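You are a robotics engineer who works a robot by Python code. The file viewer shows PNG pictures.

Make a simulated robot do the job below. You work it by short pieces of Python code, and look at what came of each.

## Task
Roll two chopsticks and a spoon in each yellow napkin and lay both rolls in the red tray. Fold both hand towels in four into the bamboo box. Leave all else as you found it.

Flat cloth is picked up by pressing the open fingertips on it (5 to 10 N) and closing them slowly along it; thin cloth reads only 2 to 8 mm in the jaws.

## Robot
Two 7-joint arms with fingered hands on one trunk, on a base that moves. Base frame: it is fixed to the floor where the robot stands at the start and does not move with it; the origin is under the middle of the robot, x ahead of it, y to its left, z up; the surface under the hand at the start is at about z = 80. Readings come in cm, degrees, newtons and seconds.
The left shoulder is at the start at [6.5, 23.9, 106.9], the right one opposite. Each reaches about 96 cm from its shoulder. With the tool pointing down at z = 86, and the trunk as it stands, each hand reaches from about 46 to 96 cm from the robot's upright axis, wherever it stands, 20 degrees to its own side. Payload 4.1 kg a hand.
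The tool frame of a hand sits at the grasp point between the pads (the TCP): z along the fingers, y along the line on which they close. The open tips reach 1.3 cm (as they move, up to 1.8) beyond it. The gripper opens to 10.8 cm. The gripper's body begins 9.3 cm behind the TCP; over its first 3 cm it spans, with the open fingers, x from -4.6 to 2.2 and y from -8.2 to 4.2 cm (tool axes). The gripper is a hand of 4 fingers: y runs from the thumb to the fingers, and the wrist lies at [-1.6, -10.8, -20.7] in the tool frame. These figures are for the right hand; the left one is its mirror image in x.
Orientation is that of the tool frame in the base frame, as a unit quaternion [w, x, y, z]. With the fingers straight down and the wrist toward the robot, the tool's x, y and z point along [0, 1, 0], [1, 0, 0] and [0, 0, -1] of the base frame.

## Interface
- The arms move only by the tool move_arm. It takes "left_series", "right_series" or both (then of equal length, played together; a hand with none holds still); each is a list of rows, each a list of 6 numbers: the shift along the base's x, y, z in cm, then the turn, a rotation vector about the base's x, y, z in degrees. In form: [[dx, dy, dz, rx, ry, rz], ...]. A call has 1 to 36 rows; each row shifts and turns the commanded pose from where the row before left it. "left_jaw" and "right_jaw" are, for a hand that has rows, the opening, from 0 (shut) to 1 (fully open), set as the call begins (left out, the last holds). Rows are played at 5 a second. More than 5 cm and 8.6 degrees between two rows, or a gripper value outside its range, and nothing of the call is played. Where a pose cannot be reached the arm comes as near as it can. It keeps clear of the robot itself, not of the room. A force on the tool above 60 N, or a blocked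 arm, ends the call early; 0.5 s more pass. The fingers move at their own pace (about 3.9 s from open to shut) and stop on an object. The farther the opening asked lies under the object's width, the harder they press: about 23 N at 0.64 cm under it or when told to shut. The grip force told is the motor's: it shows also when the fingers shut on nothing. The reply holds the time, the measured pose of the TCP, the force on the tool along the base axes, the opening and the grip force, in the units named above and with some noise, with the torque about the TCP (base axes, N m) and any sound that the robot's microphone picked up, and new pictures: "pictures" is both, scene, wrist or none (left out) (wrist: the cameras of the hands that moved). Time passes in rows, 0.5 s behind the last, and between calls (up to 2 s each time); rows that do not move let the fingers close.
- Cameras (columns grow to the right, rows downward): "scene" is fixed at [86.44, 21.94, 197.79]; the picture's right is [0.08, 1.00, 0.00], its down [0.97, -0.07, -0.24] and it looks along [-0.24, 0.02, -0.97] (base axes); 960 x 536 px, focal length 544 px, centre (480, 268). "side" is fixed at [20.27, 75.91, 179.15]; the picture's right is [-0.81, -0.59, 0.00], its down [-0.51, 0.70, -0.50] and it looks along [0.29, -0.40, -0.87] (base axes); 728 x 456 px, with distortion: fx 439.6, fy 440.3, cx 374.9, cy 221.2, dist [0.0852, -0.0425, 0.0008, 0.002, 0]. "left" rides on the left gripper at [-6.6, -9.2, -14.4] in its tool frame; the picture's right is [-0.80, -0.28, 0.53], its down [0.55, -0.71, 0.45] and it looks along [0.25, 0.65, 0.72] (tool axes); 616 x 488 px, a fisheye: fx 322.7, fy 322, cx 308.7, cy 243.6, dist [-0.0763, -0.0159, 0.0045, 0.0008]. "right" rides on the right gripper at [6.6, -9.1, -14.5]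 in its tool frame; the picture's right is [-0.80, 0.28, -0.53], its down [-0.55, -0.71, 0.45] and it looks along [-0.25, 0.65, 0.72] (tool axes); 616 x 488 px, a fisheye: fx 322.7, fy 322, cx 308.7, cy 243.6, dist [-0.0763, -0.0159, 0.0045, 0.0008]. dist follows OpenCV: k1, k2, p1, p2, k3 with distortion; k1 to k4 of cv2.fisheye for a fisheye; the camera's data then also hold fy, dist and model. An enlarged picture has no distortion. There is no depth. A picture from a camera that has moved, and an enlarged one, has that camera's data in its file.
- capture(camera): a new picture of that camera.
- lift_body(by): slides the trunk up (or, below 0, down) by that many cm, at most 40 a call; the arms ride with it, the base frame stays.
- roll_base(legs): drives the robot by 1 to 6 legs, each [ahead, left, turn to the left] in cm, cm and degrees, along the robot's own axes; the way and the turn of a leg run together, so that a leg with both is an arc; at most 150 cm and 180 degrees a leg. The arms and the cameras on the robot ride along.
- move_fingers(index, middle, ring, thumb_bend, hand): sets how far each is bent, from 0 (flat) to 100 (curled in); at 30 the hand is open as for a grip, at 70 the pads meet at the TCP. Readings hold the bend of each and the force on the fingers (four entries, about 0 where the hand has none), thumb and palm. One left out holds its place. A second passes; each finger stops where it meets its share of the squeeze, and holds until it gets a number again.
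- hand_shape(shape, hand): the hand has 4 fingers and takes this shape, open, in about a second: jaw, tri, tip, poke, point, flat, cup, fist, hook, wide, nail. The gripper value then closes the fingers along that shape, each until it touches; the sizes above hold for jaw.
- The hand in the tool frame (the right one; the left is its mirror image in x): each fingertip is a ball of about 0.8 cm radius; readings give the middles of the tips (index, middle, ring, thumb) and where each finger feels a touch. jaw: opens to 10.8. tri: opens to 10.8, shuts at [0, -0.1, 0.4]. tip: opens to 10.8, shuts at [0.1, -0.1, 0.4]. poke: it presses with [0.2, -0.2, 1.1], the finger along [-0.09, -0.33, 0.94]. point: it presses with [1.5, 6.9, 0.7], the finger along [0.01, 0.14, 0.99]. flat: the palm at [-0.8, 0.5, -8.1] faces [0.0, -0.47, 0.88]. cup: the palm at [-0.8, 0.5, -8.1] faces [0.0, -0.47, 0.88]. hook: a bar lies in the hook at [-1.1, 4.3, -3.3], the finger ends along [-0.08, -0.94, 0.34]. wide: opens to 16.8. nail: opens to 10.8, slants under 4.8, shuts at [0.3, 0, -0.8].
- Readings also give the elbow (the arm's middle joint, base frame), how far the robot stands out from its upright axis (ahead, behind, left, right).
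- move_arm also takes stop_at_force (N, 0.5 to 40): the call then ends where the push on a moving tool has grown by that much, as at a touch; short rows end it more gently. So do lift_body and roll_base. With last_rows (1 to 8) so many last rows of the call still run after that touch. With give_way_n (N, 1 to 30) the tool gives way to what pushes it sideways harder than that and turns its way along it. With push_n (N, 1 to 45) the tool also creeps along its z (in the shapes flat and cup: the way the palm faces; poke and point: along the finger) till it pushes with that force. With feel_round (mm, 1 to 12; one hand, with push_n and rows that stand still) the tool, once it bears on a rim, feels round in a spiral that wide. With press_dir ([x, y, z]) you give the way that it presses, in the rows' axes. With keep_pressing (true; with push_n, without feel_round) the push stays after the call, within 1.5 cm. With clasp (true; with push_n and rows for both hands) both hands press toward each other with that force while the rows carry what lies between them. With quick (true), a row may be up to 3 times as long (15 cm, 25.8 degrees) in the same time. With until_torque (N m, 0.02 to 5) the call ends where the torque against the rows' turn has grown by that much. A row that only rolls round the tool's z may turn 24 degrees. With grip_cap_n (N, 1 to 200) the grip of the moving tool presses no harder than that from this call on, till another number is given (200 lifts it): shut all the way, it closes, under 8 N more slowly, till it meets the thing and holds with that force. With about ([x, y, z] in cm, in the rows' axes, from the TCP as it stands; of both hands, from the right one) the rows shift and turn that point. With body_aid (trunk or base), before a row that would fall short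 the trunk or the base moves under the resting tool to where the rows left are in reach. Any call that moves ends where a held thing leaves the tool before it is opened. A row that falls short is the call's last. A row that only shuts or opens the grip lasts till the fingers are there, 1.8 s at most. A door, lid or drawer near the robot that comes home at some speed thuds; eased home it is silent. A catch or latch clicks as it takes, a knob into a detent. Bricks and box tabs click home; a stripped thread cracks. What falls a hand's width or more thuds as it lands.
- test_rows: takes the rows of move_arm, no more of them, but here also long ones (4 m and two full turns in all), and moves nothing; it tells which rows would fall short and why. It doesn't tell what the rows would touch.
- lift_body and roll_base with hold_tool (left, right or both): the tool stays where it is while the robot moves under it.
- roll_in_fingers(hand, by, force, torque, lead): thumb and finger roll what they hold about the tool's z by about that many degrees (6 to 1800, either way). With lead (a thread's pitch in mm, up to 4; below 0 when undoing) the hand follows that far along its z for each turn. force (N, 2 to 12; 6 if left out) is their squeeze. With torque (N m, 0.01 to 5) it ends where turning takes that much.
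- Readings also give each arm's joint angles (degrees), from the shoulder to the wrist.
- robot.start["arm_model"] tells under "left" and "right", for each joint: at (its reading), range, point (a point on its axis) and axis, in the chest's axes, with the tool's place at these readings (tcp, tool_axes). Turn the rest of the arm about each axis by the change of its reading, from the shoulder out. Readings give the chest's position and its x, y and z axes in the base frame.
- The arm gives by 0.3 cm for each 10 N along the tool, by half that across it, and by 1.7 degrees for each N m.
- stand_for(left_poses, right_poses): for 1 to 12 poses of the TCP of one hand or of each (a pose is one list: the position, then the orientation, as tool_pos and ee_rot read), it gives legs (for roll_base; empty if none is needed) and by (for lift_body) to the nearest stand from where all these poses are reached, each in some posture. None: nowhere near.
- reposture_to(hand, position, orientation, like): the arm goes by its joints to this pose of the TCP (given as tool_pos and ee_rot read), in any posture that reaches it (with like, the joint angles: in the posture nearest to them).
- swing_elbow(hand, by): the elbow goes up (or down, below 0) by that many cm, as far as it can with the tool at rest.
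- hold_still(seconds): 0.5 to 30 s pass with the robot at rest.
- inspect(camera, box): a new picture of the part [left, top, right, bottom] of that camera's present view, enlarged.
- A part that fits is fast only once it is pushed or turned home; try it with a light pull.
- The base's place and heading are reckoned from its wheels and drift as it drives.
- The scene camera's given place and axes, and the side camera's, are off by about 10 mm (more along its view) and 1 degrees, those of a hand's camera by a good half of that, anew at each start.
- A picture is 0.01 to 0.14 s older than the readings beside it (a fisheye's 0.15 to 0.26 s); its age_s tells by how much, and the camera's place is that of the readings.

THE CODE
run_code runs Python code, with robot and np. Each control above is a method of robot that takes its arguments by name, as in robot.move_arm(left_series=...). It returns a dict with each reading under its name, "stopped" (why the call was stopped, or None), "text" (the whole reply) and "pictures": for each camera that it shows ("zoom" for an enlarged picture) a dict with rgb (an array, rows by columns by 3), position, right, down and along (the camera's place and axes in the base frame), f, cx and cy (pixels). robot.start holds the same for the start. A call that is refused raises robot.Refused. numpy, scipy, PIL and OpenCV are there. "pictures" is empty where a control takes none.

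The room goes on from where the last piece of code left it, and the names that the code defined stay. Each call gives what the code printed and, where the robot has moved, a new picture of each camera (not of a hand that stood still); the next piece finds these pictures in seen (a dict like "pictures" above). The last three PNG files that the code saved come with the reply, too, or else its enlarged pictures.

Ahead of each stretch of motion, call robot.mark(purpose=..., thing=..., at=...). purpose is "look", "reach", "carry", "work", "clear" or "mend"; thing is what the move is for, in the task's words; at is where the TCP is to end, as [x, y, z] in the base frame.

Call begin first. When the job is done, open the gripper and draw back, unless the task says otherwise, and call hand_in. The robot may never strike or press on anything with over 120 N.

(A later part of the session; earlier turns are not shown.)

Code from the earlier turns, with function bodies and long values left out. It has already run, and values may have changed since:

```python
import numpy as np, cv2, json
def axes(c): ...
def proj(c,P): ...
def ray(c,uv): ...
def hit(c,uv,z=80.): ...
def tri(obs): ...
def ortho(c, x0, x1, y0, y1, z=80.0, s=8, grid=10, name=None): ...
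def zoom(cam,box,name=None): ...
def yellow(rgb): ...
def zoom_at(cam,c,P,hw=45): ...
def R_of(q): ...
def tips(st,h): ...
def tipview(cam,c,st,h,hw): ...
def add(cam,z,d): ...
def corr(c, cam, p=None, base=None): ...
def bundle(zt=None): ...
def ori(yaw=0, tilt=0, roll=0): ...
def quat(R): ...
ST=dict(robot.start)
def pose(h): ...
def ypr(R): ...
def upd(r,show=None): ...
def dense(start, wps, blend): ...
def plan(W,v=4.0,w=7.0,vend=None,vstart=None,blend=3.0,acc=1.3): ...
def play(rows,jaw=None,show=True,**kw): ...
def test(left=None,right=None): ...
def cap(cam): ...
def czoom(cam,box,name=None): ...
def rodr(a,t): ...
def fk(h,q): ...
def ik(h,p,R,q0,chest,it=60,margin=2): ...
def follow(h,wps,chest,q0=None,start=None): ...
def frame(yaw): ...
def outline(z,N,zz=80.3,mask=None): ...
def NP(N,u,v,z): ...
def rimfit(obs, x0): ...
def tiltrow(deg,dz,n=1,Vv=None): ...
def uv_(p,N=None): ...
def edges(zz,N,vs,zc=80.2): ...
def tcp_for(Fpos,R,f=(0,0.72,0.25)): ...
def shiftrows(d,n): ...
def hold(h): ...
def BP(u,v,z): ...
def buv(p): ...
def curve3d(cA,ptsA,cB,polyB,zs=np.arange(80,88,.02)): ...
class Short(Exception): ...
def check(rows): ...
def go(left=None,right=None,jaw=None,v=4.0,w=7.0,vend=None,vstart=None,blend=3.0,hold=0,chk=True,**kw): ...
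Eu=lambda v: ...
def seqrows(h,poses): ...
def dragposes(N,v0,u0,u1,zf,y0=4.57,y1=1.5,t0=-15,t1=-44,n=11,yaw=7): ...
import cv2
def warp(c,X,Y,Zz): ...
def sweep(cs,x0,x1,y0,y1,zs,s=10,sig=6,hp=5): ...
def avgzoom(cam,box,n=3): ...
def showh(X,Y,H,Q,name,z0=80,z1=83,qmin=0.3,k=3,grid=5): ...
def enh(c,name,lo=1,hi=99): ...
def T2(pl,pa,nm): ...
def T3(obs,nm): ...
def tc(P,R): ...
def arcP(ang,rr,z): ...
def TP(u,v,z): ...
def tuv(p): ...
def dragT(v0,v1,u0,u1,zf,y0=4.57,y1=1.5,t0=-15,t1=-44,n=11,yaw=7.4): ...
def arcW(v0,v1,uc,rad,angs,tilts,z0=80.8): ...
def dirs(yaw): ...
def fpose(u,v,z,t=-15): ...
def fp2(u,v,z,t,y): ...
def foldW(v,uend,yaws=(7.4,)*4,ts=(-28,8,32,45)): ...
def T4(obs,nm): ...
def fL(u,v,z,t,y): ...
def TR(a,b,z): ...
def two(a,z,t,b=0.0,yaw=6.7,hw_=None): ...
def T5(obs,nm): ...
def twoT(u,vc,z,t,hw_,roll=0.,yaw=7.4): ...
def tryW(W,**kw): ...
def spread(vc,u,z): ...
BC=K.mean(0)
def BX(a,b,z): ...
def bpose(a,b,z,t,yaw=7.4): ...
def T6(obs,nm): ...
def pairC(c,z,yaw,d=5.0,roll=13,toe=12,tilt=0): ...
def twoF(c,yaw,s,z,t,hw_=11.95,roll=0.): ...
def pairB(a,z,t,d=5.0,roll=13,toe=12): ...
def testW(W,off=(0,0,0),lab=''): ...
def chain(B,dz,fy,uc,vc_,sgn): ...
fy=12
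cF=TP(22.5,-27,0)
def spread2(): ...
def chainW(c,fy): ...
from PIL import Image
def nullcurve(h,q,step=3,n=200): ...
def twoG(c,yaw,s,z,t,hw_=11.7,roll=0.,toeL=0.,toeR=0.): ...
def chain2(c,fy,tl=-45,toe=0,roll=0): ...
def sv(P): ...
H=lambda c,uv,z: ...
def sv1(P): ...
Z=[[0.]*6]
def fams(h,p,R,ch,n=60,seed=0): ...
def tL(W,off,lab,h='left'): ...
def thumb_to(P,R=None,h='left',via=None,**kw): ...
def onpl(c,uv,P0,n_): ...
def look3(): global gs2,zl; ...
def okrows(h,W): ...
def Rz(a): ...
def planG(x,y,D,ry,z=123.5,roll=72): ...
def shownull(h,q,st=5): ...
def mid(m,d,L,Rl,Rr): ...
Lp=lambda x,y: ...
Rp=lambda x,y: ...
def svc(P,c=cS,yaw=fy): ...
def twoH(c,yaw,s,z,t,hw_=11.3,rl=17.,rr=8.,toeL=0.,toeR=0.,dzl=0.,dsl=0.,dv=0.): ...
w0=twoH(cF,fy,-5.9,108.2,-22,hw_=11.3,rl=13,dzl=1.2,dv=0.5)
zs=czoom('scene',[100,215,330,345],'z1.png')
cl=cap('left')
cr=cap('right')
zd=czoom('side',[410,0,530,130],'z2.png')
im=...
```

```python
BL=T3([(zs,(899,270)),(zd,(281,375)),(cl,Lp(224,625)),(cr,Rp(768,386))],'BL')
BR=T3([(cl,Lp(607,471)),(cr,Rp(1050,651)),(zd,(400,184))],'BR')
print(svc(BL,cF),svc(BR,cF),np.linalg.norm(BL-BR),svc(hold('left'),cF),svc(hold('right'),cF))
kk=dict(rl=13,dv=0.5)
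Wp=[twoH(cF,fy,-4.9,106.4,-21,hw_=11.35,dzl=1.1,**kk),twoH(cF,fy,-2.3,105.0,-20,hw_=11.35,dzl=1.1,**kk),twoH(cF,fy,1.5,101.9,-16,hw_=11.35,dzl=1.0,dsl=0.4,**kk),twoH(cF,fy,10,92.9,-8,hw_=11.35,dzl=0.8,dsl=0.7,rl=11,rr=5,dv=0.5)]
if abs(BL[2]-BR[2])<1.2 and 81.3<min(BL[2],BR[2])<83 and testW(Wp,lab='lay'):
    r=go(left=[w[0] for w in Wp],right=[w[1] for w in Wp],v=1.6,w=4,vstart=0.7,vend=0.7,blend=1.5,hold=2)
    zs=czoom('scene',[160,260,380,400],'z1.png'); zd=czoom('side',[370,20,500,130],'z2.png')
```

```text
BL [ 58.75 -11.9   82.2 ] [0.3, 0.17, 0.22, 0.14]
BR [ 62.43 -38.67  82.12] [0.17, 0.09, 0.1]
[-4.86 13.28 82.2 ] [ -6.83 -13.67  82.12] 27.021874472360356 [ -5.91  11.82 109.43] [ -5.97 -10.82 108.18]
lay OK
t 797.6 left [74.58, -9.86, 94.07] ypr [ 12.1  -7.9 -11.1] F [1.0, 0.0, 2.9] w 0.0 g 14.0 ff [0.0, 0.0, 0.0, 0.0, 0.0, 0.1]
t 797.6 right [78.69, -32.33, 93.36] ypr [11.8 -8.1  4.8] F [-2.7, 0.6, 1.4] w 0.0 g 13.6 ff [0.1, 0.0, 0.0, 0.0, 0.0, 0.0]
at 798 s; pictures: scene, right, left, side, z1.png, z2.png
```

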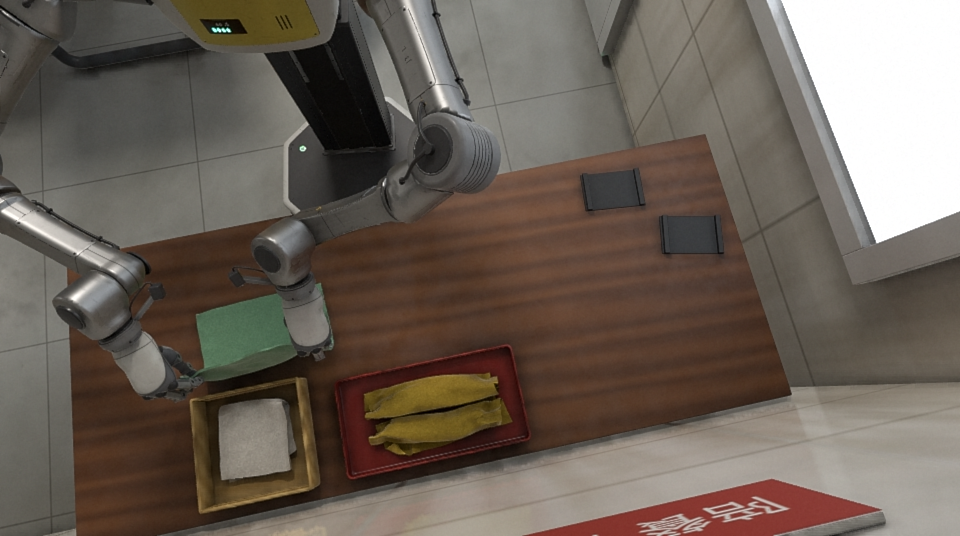

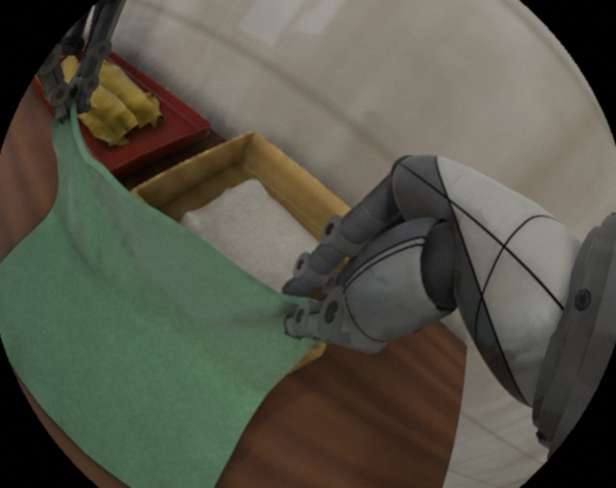

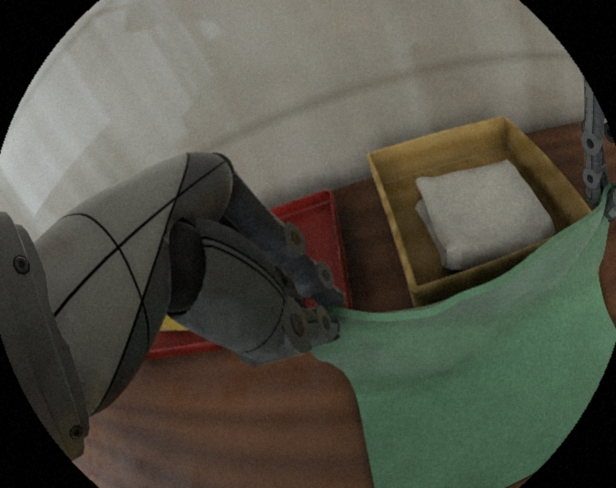

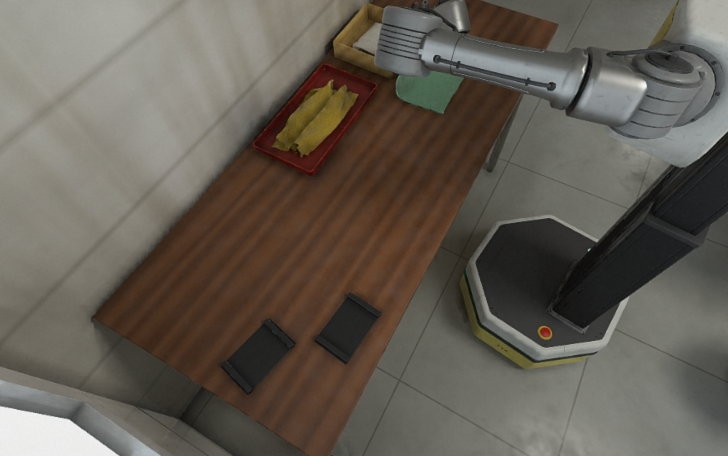

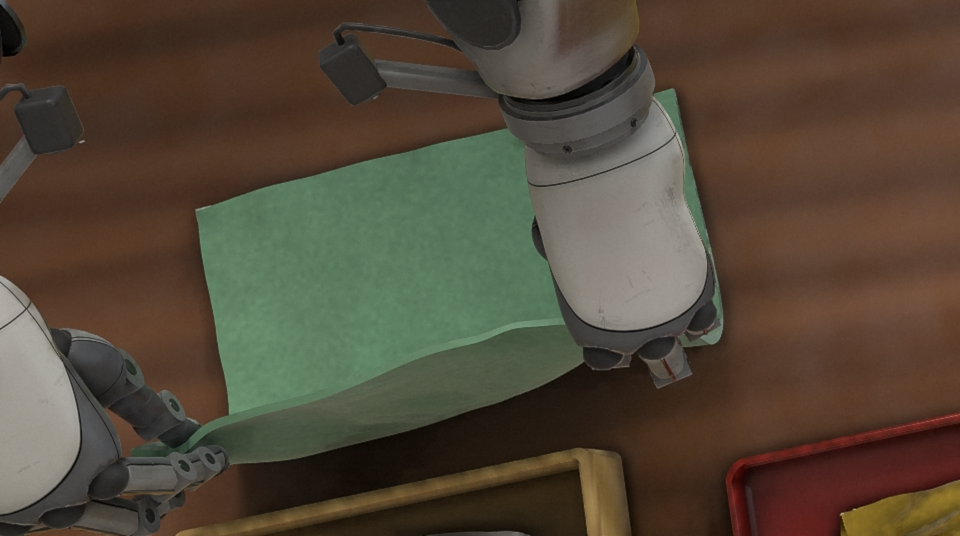

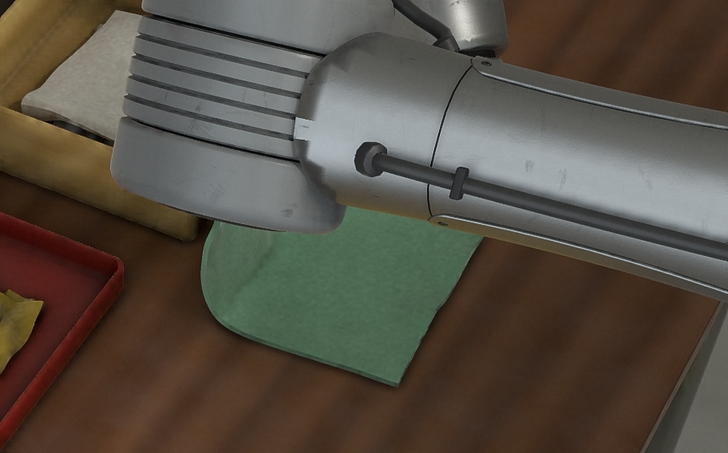

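```python
T3([(zs,(675,89)),(zd,(398,384))],'NL')
NL=H(zs,(675,89),80.45); NR=H(zs,(196,210),80.45); print(np.linalg.norm(NL-NR))
c1=(NL+NR)/2; d=NL-NR; y1=np.degrees(np.arctan2(d[1],d[0]))-90; print(c1,y1)
print('edge mid',sv1(H(zs,(380,158),80.45)),'right side',sv1(H(zs,(229,414),80.45)),'left side',sv1(H(zs,(712,270),80.45)))
print(sv1(hold('left')),sv1(hold('right')))
cl=cap('left'); cr=cap('right')
zl=czoom('left',[260,260,400,400],'z1.png'); zr=czoom('right',[230,250,370,390],'z2.png'); zr3=czoom('right',[20,50,130,160],'z3.png')
```

```text
NL [ 59.08 -11.19  80.61] [0.09, 0.09]
27.72464968218715
[ 61.555 -24.815  80.45 ] 10.15882082818203
edge mid [-0.32 -3.25 80.45] right side [ 11.89 -13.64  80.45] left side [10.82 13.92 80.45]
[15.12 12.28 93.64] [ 15.21 -10.45  92.91]
at 798 s; pictures: z1.png, z2.png, z3.png
```

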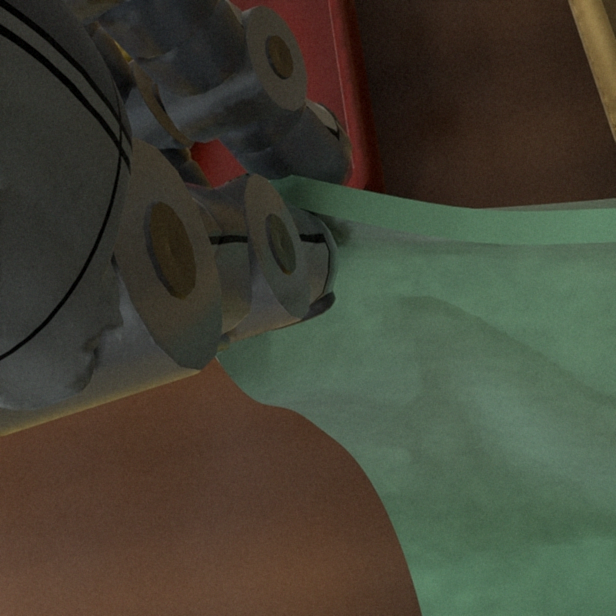

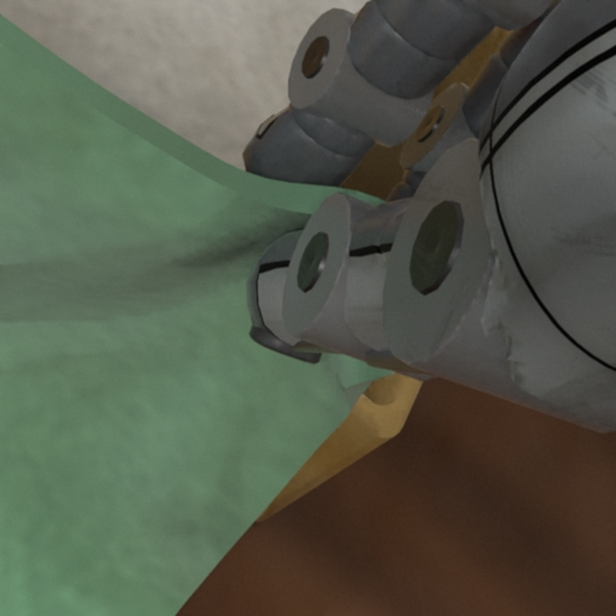

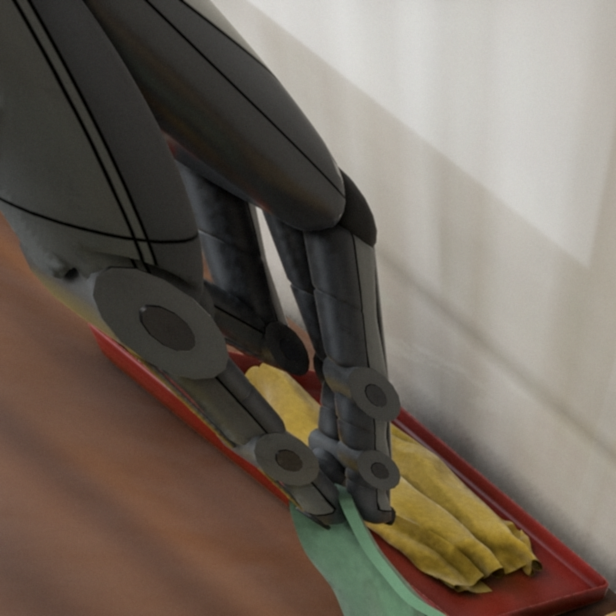

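```python
print('right tab',sv1(H(zs,(132,452),93.8)))
kk=dict(dv=0.45,hw_=11.35)
Wf=[twoH(c1,y1,10.5,92.0,-20,rl=11,rr=6,toeL=2,dzl=0.8,dsl=-0.4,**kk),twoH(c1,y1,5.7,88.0,-34,rl=11,rr=8,toeL=4,dzl=0.5,dsl=-0.8,**kk),twoH(c1,y1,3.1,83.2,-40,rl=11,rr=9,toeL=5,dzl=0.1,dsl=-1.0,**kk)]
Wr=[twoH(c1,y1,-0.8,83.4,-40,hw_=12.0,rl=11,rr=9,toeL=5,dsl=-0.5,dv=.45),twoH(c1,y1,-2.2,89,-30,hw_=12.0,rl=10,rr=9,toeL=9,dv=.45)]
c2=c1+dirs(y1)[0]*7
ok=testW(Wf+Wr+chainW(c2,y1)[4:],lab='fold')
if ok:
    robot.mark(purpose='work',thing='green hand towel (first fold)',at=[float(x) for x in Wf[-1][1][0]])
    r=go(left=[w[0] for w in Wf],right=[w[1] for w in Wf],v=1.6,w=4,vstart=0.8,vend=0.6,hold=2)
    print(ST['left_joint angles'],ST['left_elbow'])
    zs=czoom('scene',[170,265,380,395],'z1.png')
```

```text
right tab [ 14.89 -12.2   93.8 ]
fold OK
t 801.4 left [61.49, -12.66, 83.89] ypr [  5.  -40.2 -10.5] F [0.7, -2.2, 4.6] w 0.0 g 13.8 ff [0.0, 0.1, 0.0, 0.0, 0.0, 0.0]
t 801.4 right [66.53, -34.94, 83.79] ypr [ 10.1 -40.1   8.9] F [-2.2, -1.5, 1.9] w 0.0 g 14.0 ff [0.1, 0.0, 0.0, 0.0, 0.1, 0.0]
[55.5, 25.1, -113.0, 105.0, -24.9, -102.9, 138.2] [46.7, 19.5, 105.6]
at 801 s; pictures: scene, right, left, side, z1.png
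```

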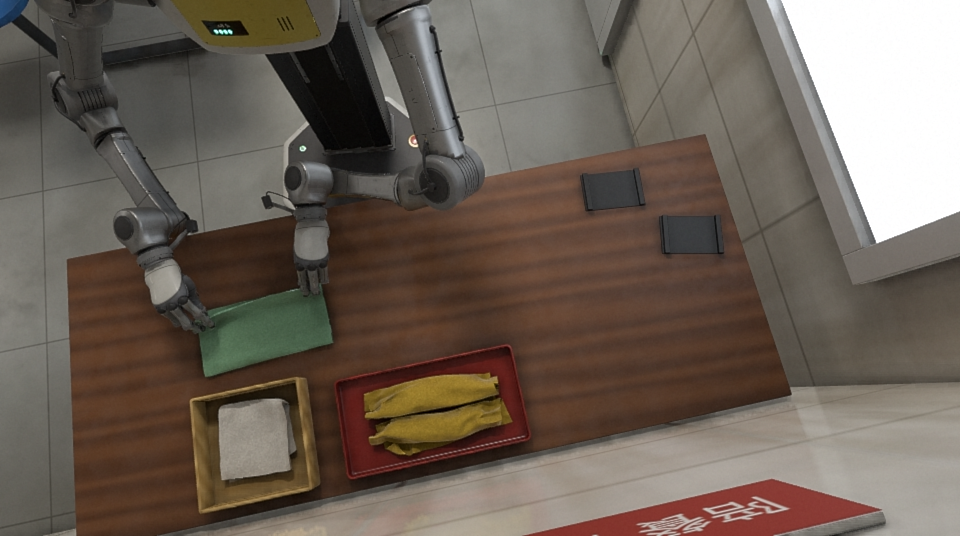

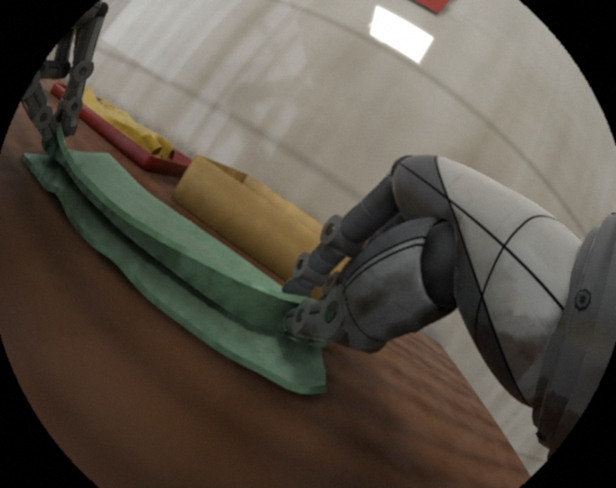

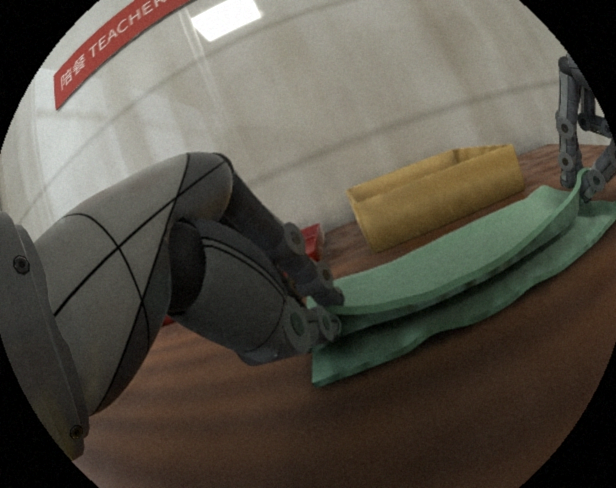

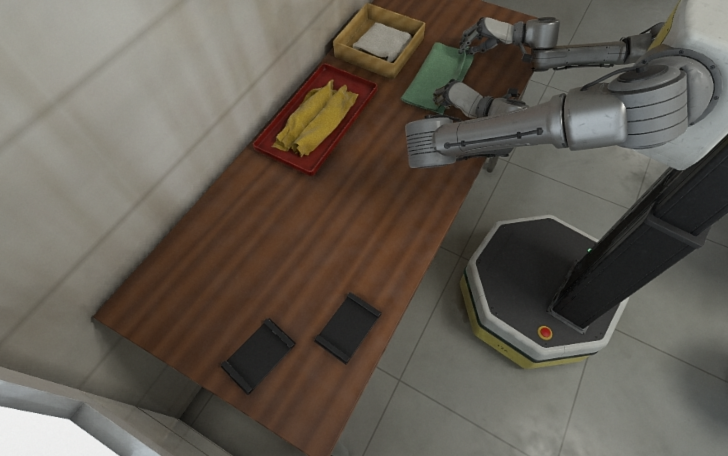

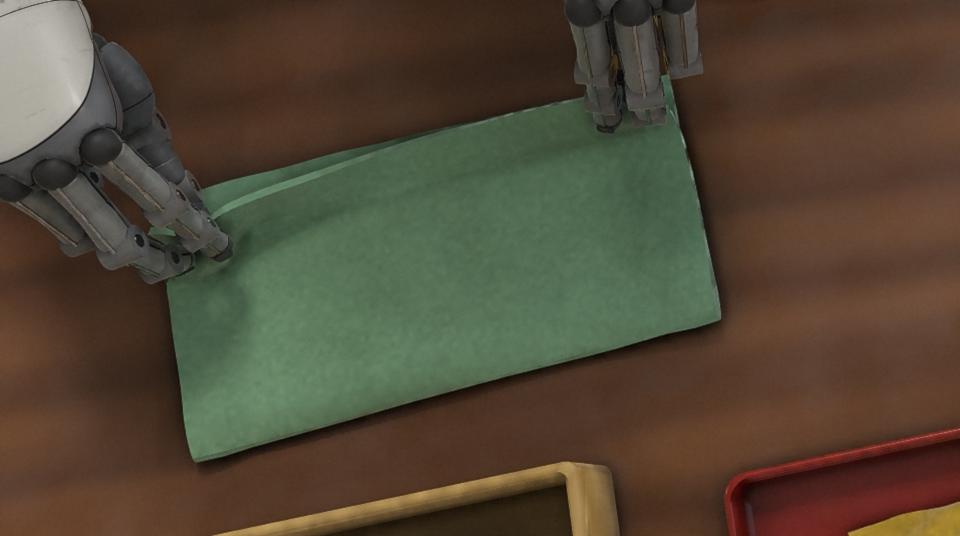

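```python
for p_ in [(720,320),(600,353),(460,390),(330,425),(197,461)]: print(sv1(H(zs,p_,80.8)))
print('near',sv1(H(zs,(668,76),80.45)),sv1(H(zs,(300,161),80.45)))
```

```text
[13.58 14.06 80.8 ]
[13.68  7.7  80.8 ]
[13.71  0.35 80.8 ]
[13.78 -6.44 80.8 ]
[ 13.85 -13.33  80.8 ]
near [2.000e-02 1.379e+01 8.045e+01] [-0.41 -6.   80.45]
at 801 s; pictures: none, as the robot has not moved
```

```python
u1,v1=dirs(y1)
r=play({'left':[list(-u1*0.1)+[0,0,0]]*2,'right':[list(-u1*0.25)+[0,0,0]]*2},show=False)
Wr=[twoH(c1,y1,-1.2,83.4,-40,hw_=12.0,rl=11,rr=9,toeL=5,dsl=-0.2,dv=.45),twoH(c1,y1,-2.4,89,-30,hw_=12.0,rl=10,rr=9,toeL=9,dv=.45)]
robot.mark(purpose='clear',thing='green hand towel',at=[float(x) for x in Wr[-1][1][0]])
r=play({'left':Z*3,'right':Z*3},jaw=0.2,show=False)
r=go(left=[w[0] for w in Wr],right=[w[1] for w in Wr],v=1.6,w=4,vstart=0.7,vend=1.0,blend=1.5)
zs=czoom('scene',[170,265,380,395],'z1.png')
```

```text
t 805.5 left [57.13, -12.89, 89.45] ypr [  1.2 -29.9 -10.5] F [0.9, -2.1, 0.6] w 2.17 g 0.1 ff [0.0, 0.0, 0.1, 0.0, 0.0, 0.1]
t 805.5 right [61.35, -36.64, 89.56] ypr [ 10.5 -29.9   9. ] F [-2.1, -0.2, 0.7] w 2.35 g 0.0 ff [0.0, 0.1, 0.0, 0.0, 0.1, 0.1]
at 805 s; pictures: scene, right, left, side, z1.png
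```

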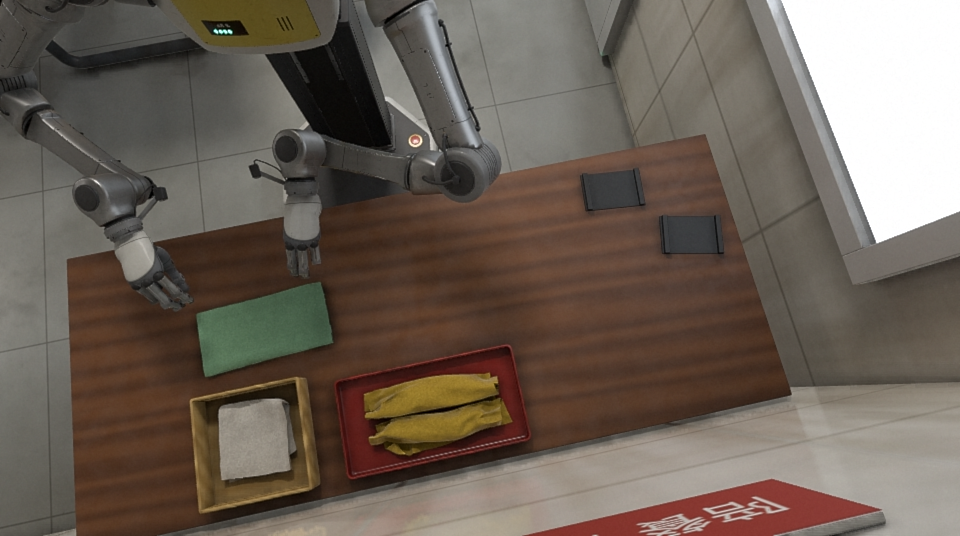

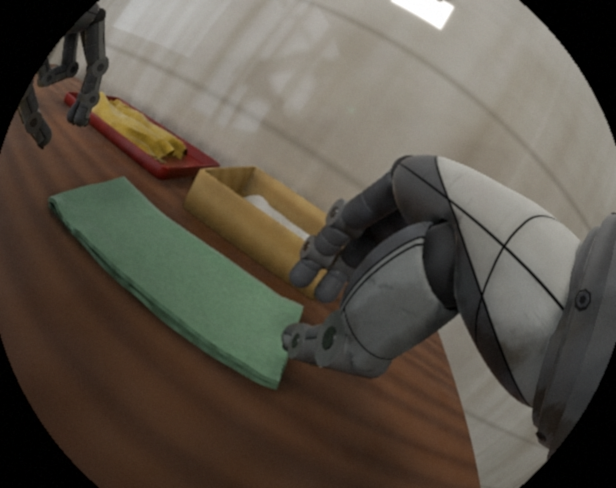

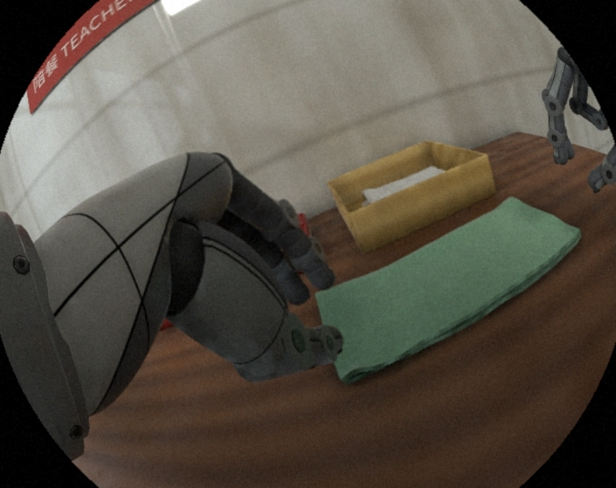

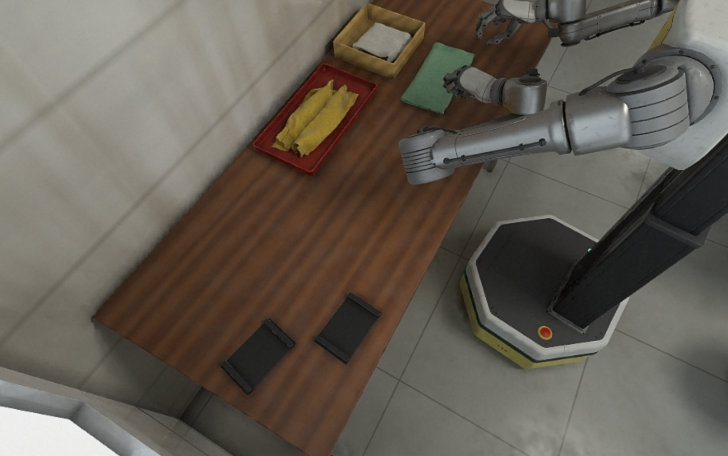

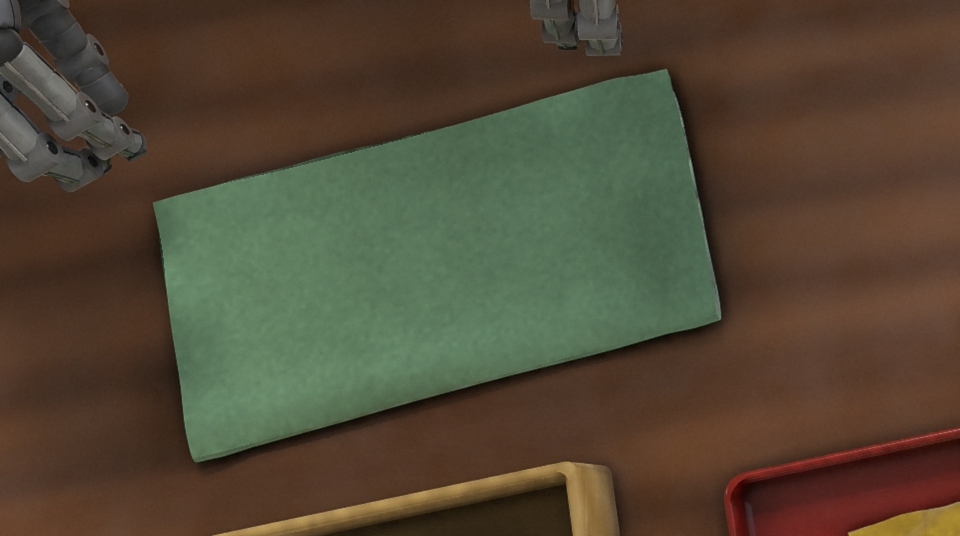

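```python
K=[H(zs,p,80.8) for p in [(667,70),(153,203),(720,320),(197,461)]]
for k in K: print(sv1(k))
cw=np.mean(K,0); d=(K[0]+K[2])-(K[1]+K[3]); yw=np.degrees(np.arctan2(d[1],d[0]))-90; print(cw,yw,sv1(cw))
uw,vw=dirs(yw); py=yw-90
cg=cw+uw*0.45-vw*0.45
def pairD(c,z,d=4.3):
    c=np.array([c[0],c[1],z]); return (c+uw*d,ori(py-10,-2,-11)),(c-uw*d,ori(py+10,0,11))
Wg=[pairC(cw,91,(yw+py)/2,d=9,roll=8,toe=5,tilt=-10),pairD(cg,87),pairD(cg,83.0)]
if testW(Wg+chainW(cw,yw)[7:],lab='pair'):
    robot.mark(purpose='reach',thing='green hand towel (middle line)',at=[float(x) for x in Wg[-1][1][0]])
    r=go(left=[w[0] for w in Wg],right=[w[1] for w in Wg],jaw=0.62,v=3.2,w=7,vend=0.7,hold=1)
    for h in('left','right'): print(h,[sv1(t).tolist() for t in tips(ST,h)])
    print(ST['left_joint angles'],ST['left_elbow'],ST['right_joint angles'],ST['right_elbow'])
```

```text
[-0.22 13.88 80.8 ]
[-5.00e-02 -1.37e+01  8.08e+01]
[13.58 14.06 80.8 ]
[ 13.85 -13.33  80.8 ]
[ 68.1975 -23.3925  80.8   ] 10.619015006847775 [ 6.79  0.23 80.8 ]
pair OK
t 809.8 left [72.97, -22.92, 82.98] ypr [-89.5  -2.1 -10.8] F [2.9, 2.1, 1.5] w 6.76 g 0.1 ff [0.1, 0.1, 0.0, 0.0, 0.0, 0.0]
t 809.8 right [64.57, -24.48, 82.99] ypr [-69.5   0.   10.9] F [-1.2, -1.9, 0.8] w 6.47 g 0.1 ff [0.1, 0.0, 0.0, 0.1, 0.0, 0.1]
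left [[10.29, -4.18, 82.67], [12.18, -4.27, 82.44], [15.37, 0.55, 88.39], [12.17, 3.95, 82.57]]
right [[5.27, -3.79, 82.86], [3.53, -4.44, 82.56], [-0.93, -0.57, 88.33], [1.39, 3.55, 82.52]]
[86.0, 12.3, -134.3, 49.1, 16.2, 39.1, 90.2] [53.9, 6.4, 121.5] [21.8, 6.0, -42.3, 98.7, -22.4, -110.9, 102.8] [30.4, -37.7, 91.0]
at 810 s; pictures: scene, right, left, side
```

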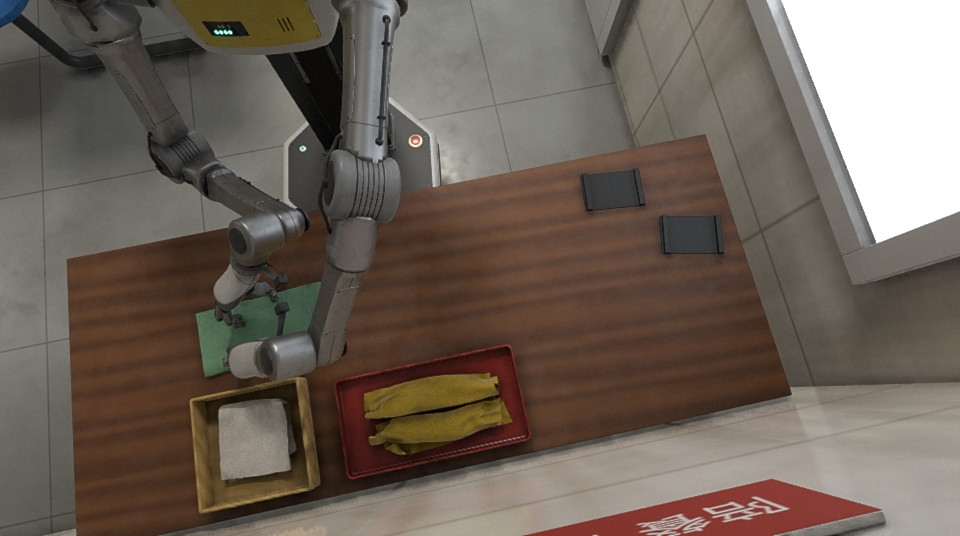

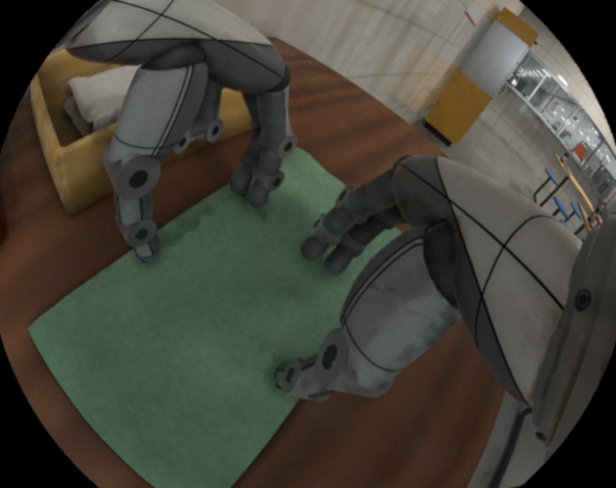

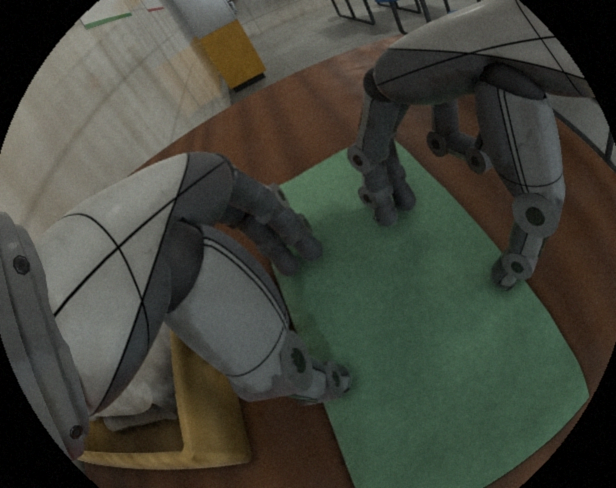

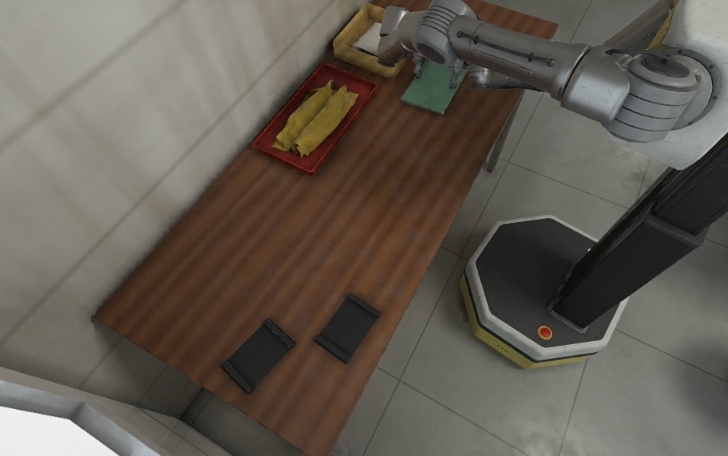

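```python
robot.mark(purpose='work',thing='green hand towel (pinch the middle line)',at=[float(x) for x in pose('right')[0]-[0,0,1.2]])
dn=[[0,0,-0.5,0,0,0]]*2
r=play({'left':dn,'right':dn},show=False)
r=play({'left':Z*6,'right':Z*6},push_n=9,press_dir=[0,0,-1])
fz=[ST[h+'_ft_force'][2] for h in('left','right')]
if min(fz)>6 and not r['stopped']:
    r=play({'left':Z*16,'right':Z*16},jaw=0.0,push_n=9,press_dir=[0,0,-1],grip_cap_n=16)
print(r['stopped'])
for h in('left','right'): print(h,[sv1(t).tolist() for t in tips(ST,h)])
```

```text
t 812.1 left [72.99, -22.97, 81.84] ypr [-89.4  -2.1 -10.7] F [2.9, 0.0, 9.6] w 6.87 g 0.1 ff [0.0, 0.1, 0.0, 0.0, 0.1, 0.1]
t 812.1 right [64.59, -24.49, 81.86] ypr [-69.4  -0.   11. ] F [-1.7, 0.3, 9.2] w 6.61 g 0.1 ff [0.0, 0.0, 0.0, 0.0, 0.0, 0.0]
t 818.8 left [72.99, -22.94, 81.79] ypr [-89.4  -2.1 -10.7] F [3.2, 1.3, 8.7] w 0.23 g 16.2 ff [0.1, 0.1, 0.0, 0.0, 0.0, 0.1]
t 818.8 right [64.67, -24.45, 81.86] ypr [-69.2  -0.   11.2] F [1.6, -0.2, 9.1] w 0.35 g 16.4 ff [0.0, 0.1, 0.0, 0.0, 0.1, 0.1]
None
left [[10.23, -0.34, 81.71], [12.49, -1.02, 81.36], [15.57, 0.2, 88.18], [11.61, 1.36, 81.51]]
right [[4.21, -0.3, 81.52], [2.67, -1.51, 81.38], [-0.87, -0.88, 88.21], [2.72, 1.24, 81.52]]
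at 819 s; pictures: scene, right, left, side
```

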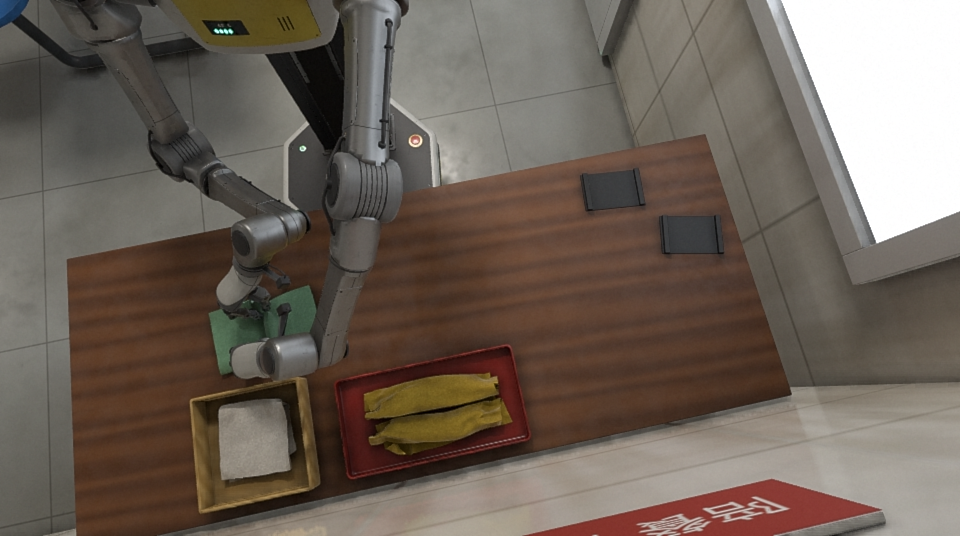

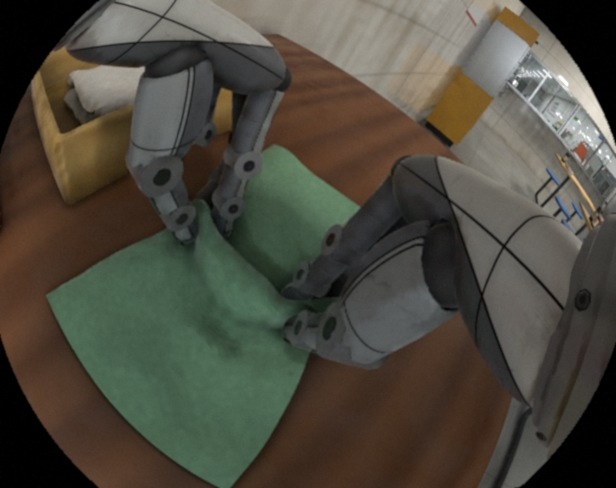

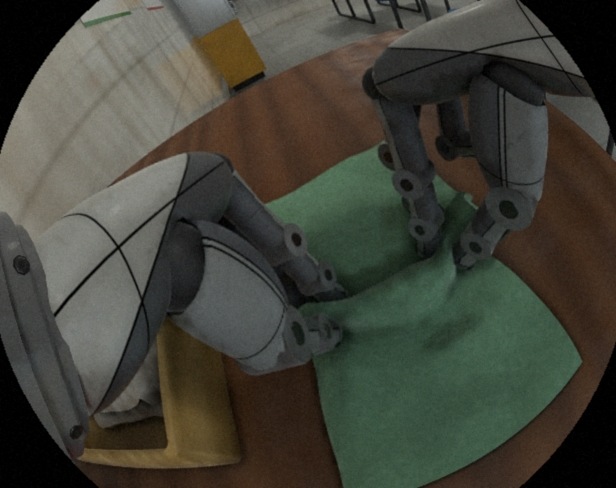

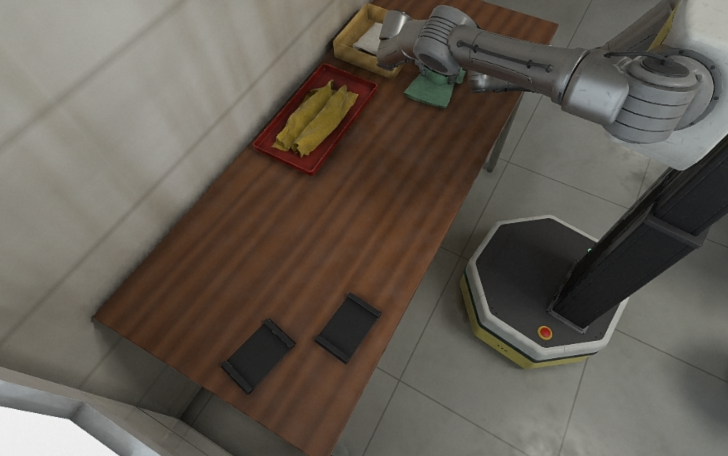

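```python
cm=(pose('left')[0]+pose('right')[0])/2; D0=np.linalg.norm(pose('left')[0]-pose('right')[0]); print(cm,D0)
kb=dict(d=D0/2,roll=11,toe=7)
Wl=[pairC(cm,84,py,d=D0/2,roll=11,toe=9),pairC(cm,90,py,**kb),pairC(cm,98,py,**kb)]
robot.mark(purpose='work',thing='green hand towel (second fold)',at=[float(x) for x in Wl[-1][1][0]])
r=go(left=[w[0] for w in Wl],right=[w[1] for w in Wl],v=1.5,w=3,vstart=0.5,vend=0.7,hold=2)
zs=czoom('scene',[170,250,380,400],'z1.png'); zd=czoom('side',[370,10,500,130],'z2.png')
```

```text
[ 68.83  -23.695  81.825] 8.45620482249572
t 823.7 left [72.93, -22.92, 97.62] ypr [-86.6   0.1 -11.1] F [1.9, 0.2, 0.2] w 0.03 g 16.2 ff [0.0, 0.0, 0.0, 0.0, 0.0, 0.0]
t 823.7 right [64.6, -24.58, 97.67] ypr [-72.5   0.2  10.7] F [-0.8, 1.0, -0.6] w 0.23 g 15.9 ff [0.0, 0.0, 0.1, 0.0, 0.1, 0.1]
at 825 s; pictures: scene, right, left, side, z1.png, z2.png
```

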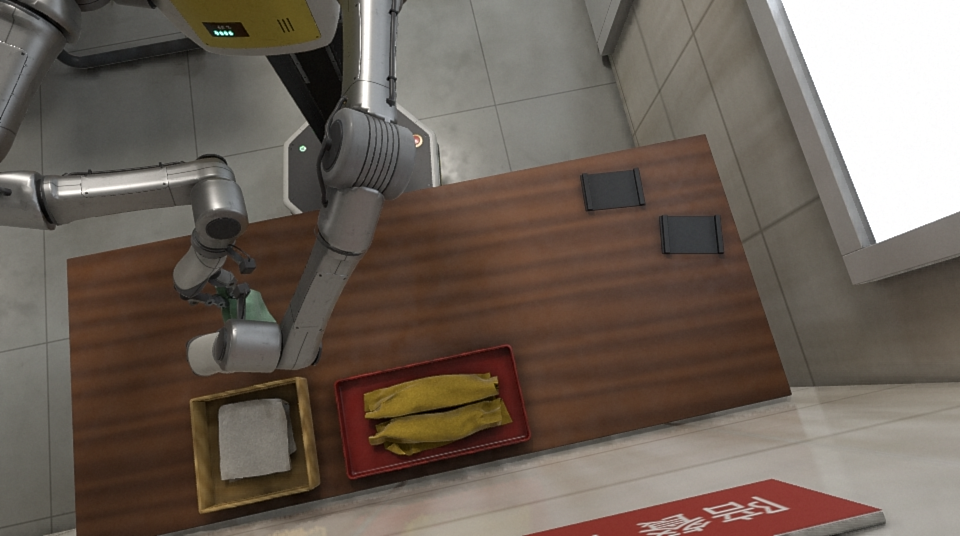

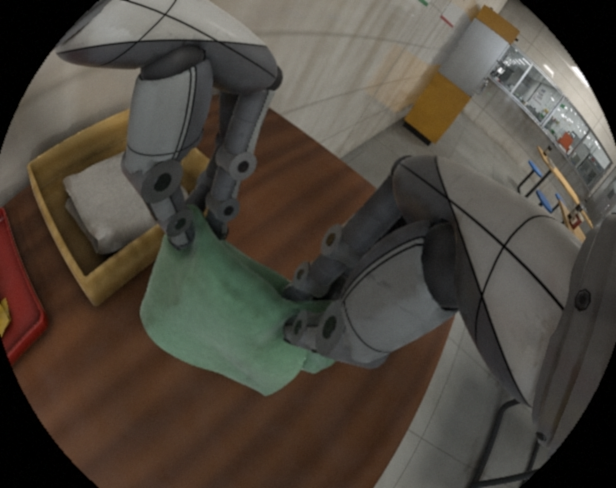

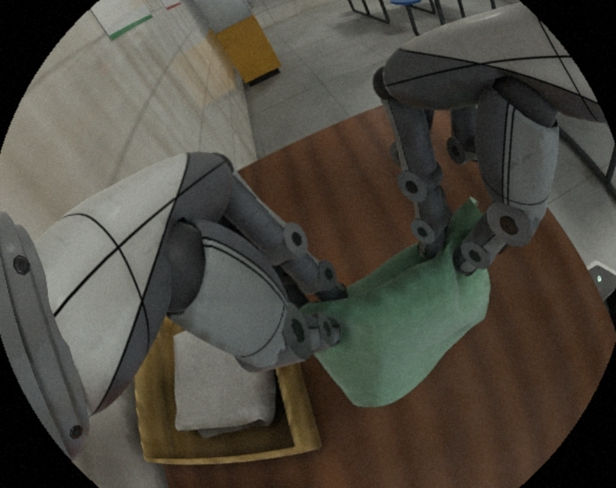

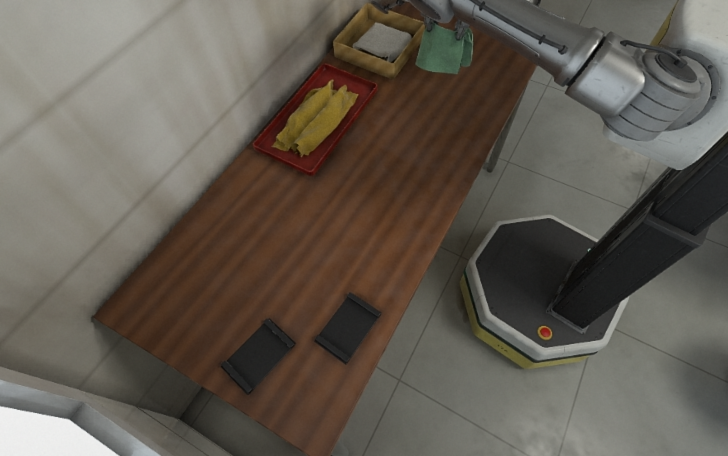

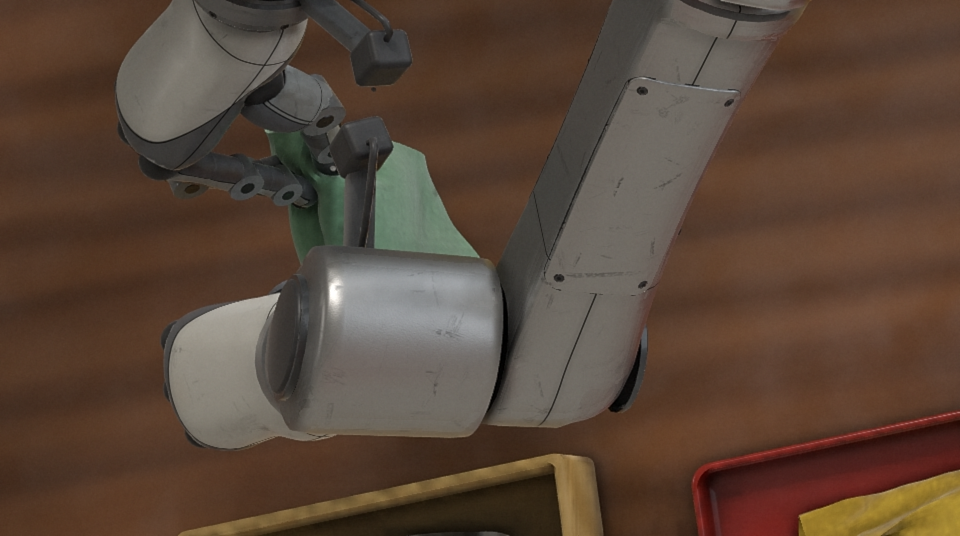

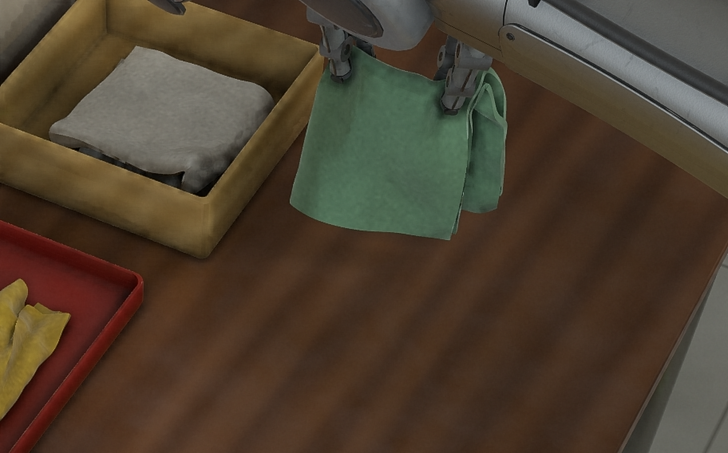

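```python
kb=dict(d=D0/2-0.05,roll=11,toe=7)
Wc=[pairC(cm+uw*2,101,py+18,**kb),pairC(cm*0.6+BC*0.4,101.5,py+55,tilt=0,**kb),pairB(-8.3,99,3,**kb)]
for tl in (10,0,-8):
  for off in [(0,0,0),(0,0,10),(-6,0,0)]:
    Wd=[pairB(-8.2,96,tl,**kb),pairB(-4,93,tl,**kb),pairB(0,89.5,tl,**kb),pairB(4.2,85.6,tl,**kb),pairB(5.5,89,tl,d=9,roll=11,toe=7)]
    testW(Wc+Wd,off=off,lab=f'tilt {tl} off {off}')
print(BX(0,0,80),tuv(BX(0,0,80)))
# fingers' outline in the tool frame from the side picture of the closed right hand
print(ST['stands out'])
```

```text
tilt 10 off (0, 0, 0) left: row 6, 7, 8 (row 6: the arm is stretched; short by 2.0 cm and 0.0 | right: row 6, 7, 8 (row 6: the arm is stretched; short by 0.7 cm and 0.0
tilt 10 off (0, 0, 10) left: row 3, 4, 5, 6, 7, 8 (row 3: joint 3, 7 at its end (1 is at the shoulder); short by 3.6 cm and 28.0 | right: row 7, 8 (row 7: the arm is stretched; short by 4.4 cm and 0.0
tilt 10 off (-6, 0, 0) left: row 7 (row 7: the arm is stretched; short by 0.9 cm and 0.0 | right: row 8 (row 8: the arm is stretched; short by 4.1 cm and 0.0
tilt 0 off (0, 0, 0) left: row 7, 8 (row 7: the arm is stretched; short by 3.9 cm and 0.0 | right: row 7, 8 (row 7: the arm is stretched; short by 2.9 cm and 0.0
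tilt 0 off (0, 0, 10) left: row 3, 4, 5, 6, 7, 8 (row 3: joint 3, 7 at its end (1 is at the shoulder); short by 3.6 cm and 28.0 | right: row 7, 8 (row 7: the arm is stretched; short by 0.4 cm and 0.0
tilt 0 off (-6, 0, 0) OK
tilt -8 off (0, 0, 0) left: row 7, 8 (row 7: the arm is stretched; short by 1.5 cm and 0.0 | right: row 7, 8 (row 7: joint 3 at its end (1 is at the shoulder); short by 1.0 cm and 0.0
tilt -8 off (0, 0, 10) left: row 3, 4, 5 (row 3: joint 3, 7 at its end (1 is at the shoulder); short by 3.6 cm and 28.0
tilt -8 off (-6, 0, 0) OK
[ 91.5525 -23.98    80.    ] [[ 47.56 -30.35]]
[75.0, 29.0, 31.0, 44.0]
at 826 s; pictures: scene, side
```

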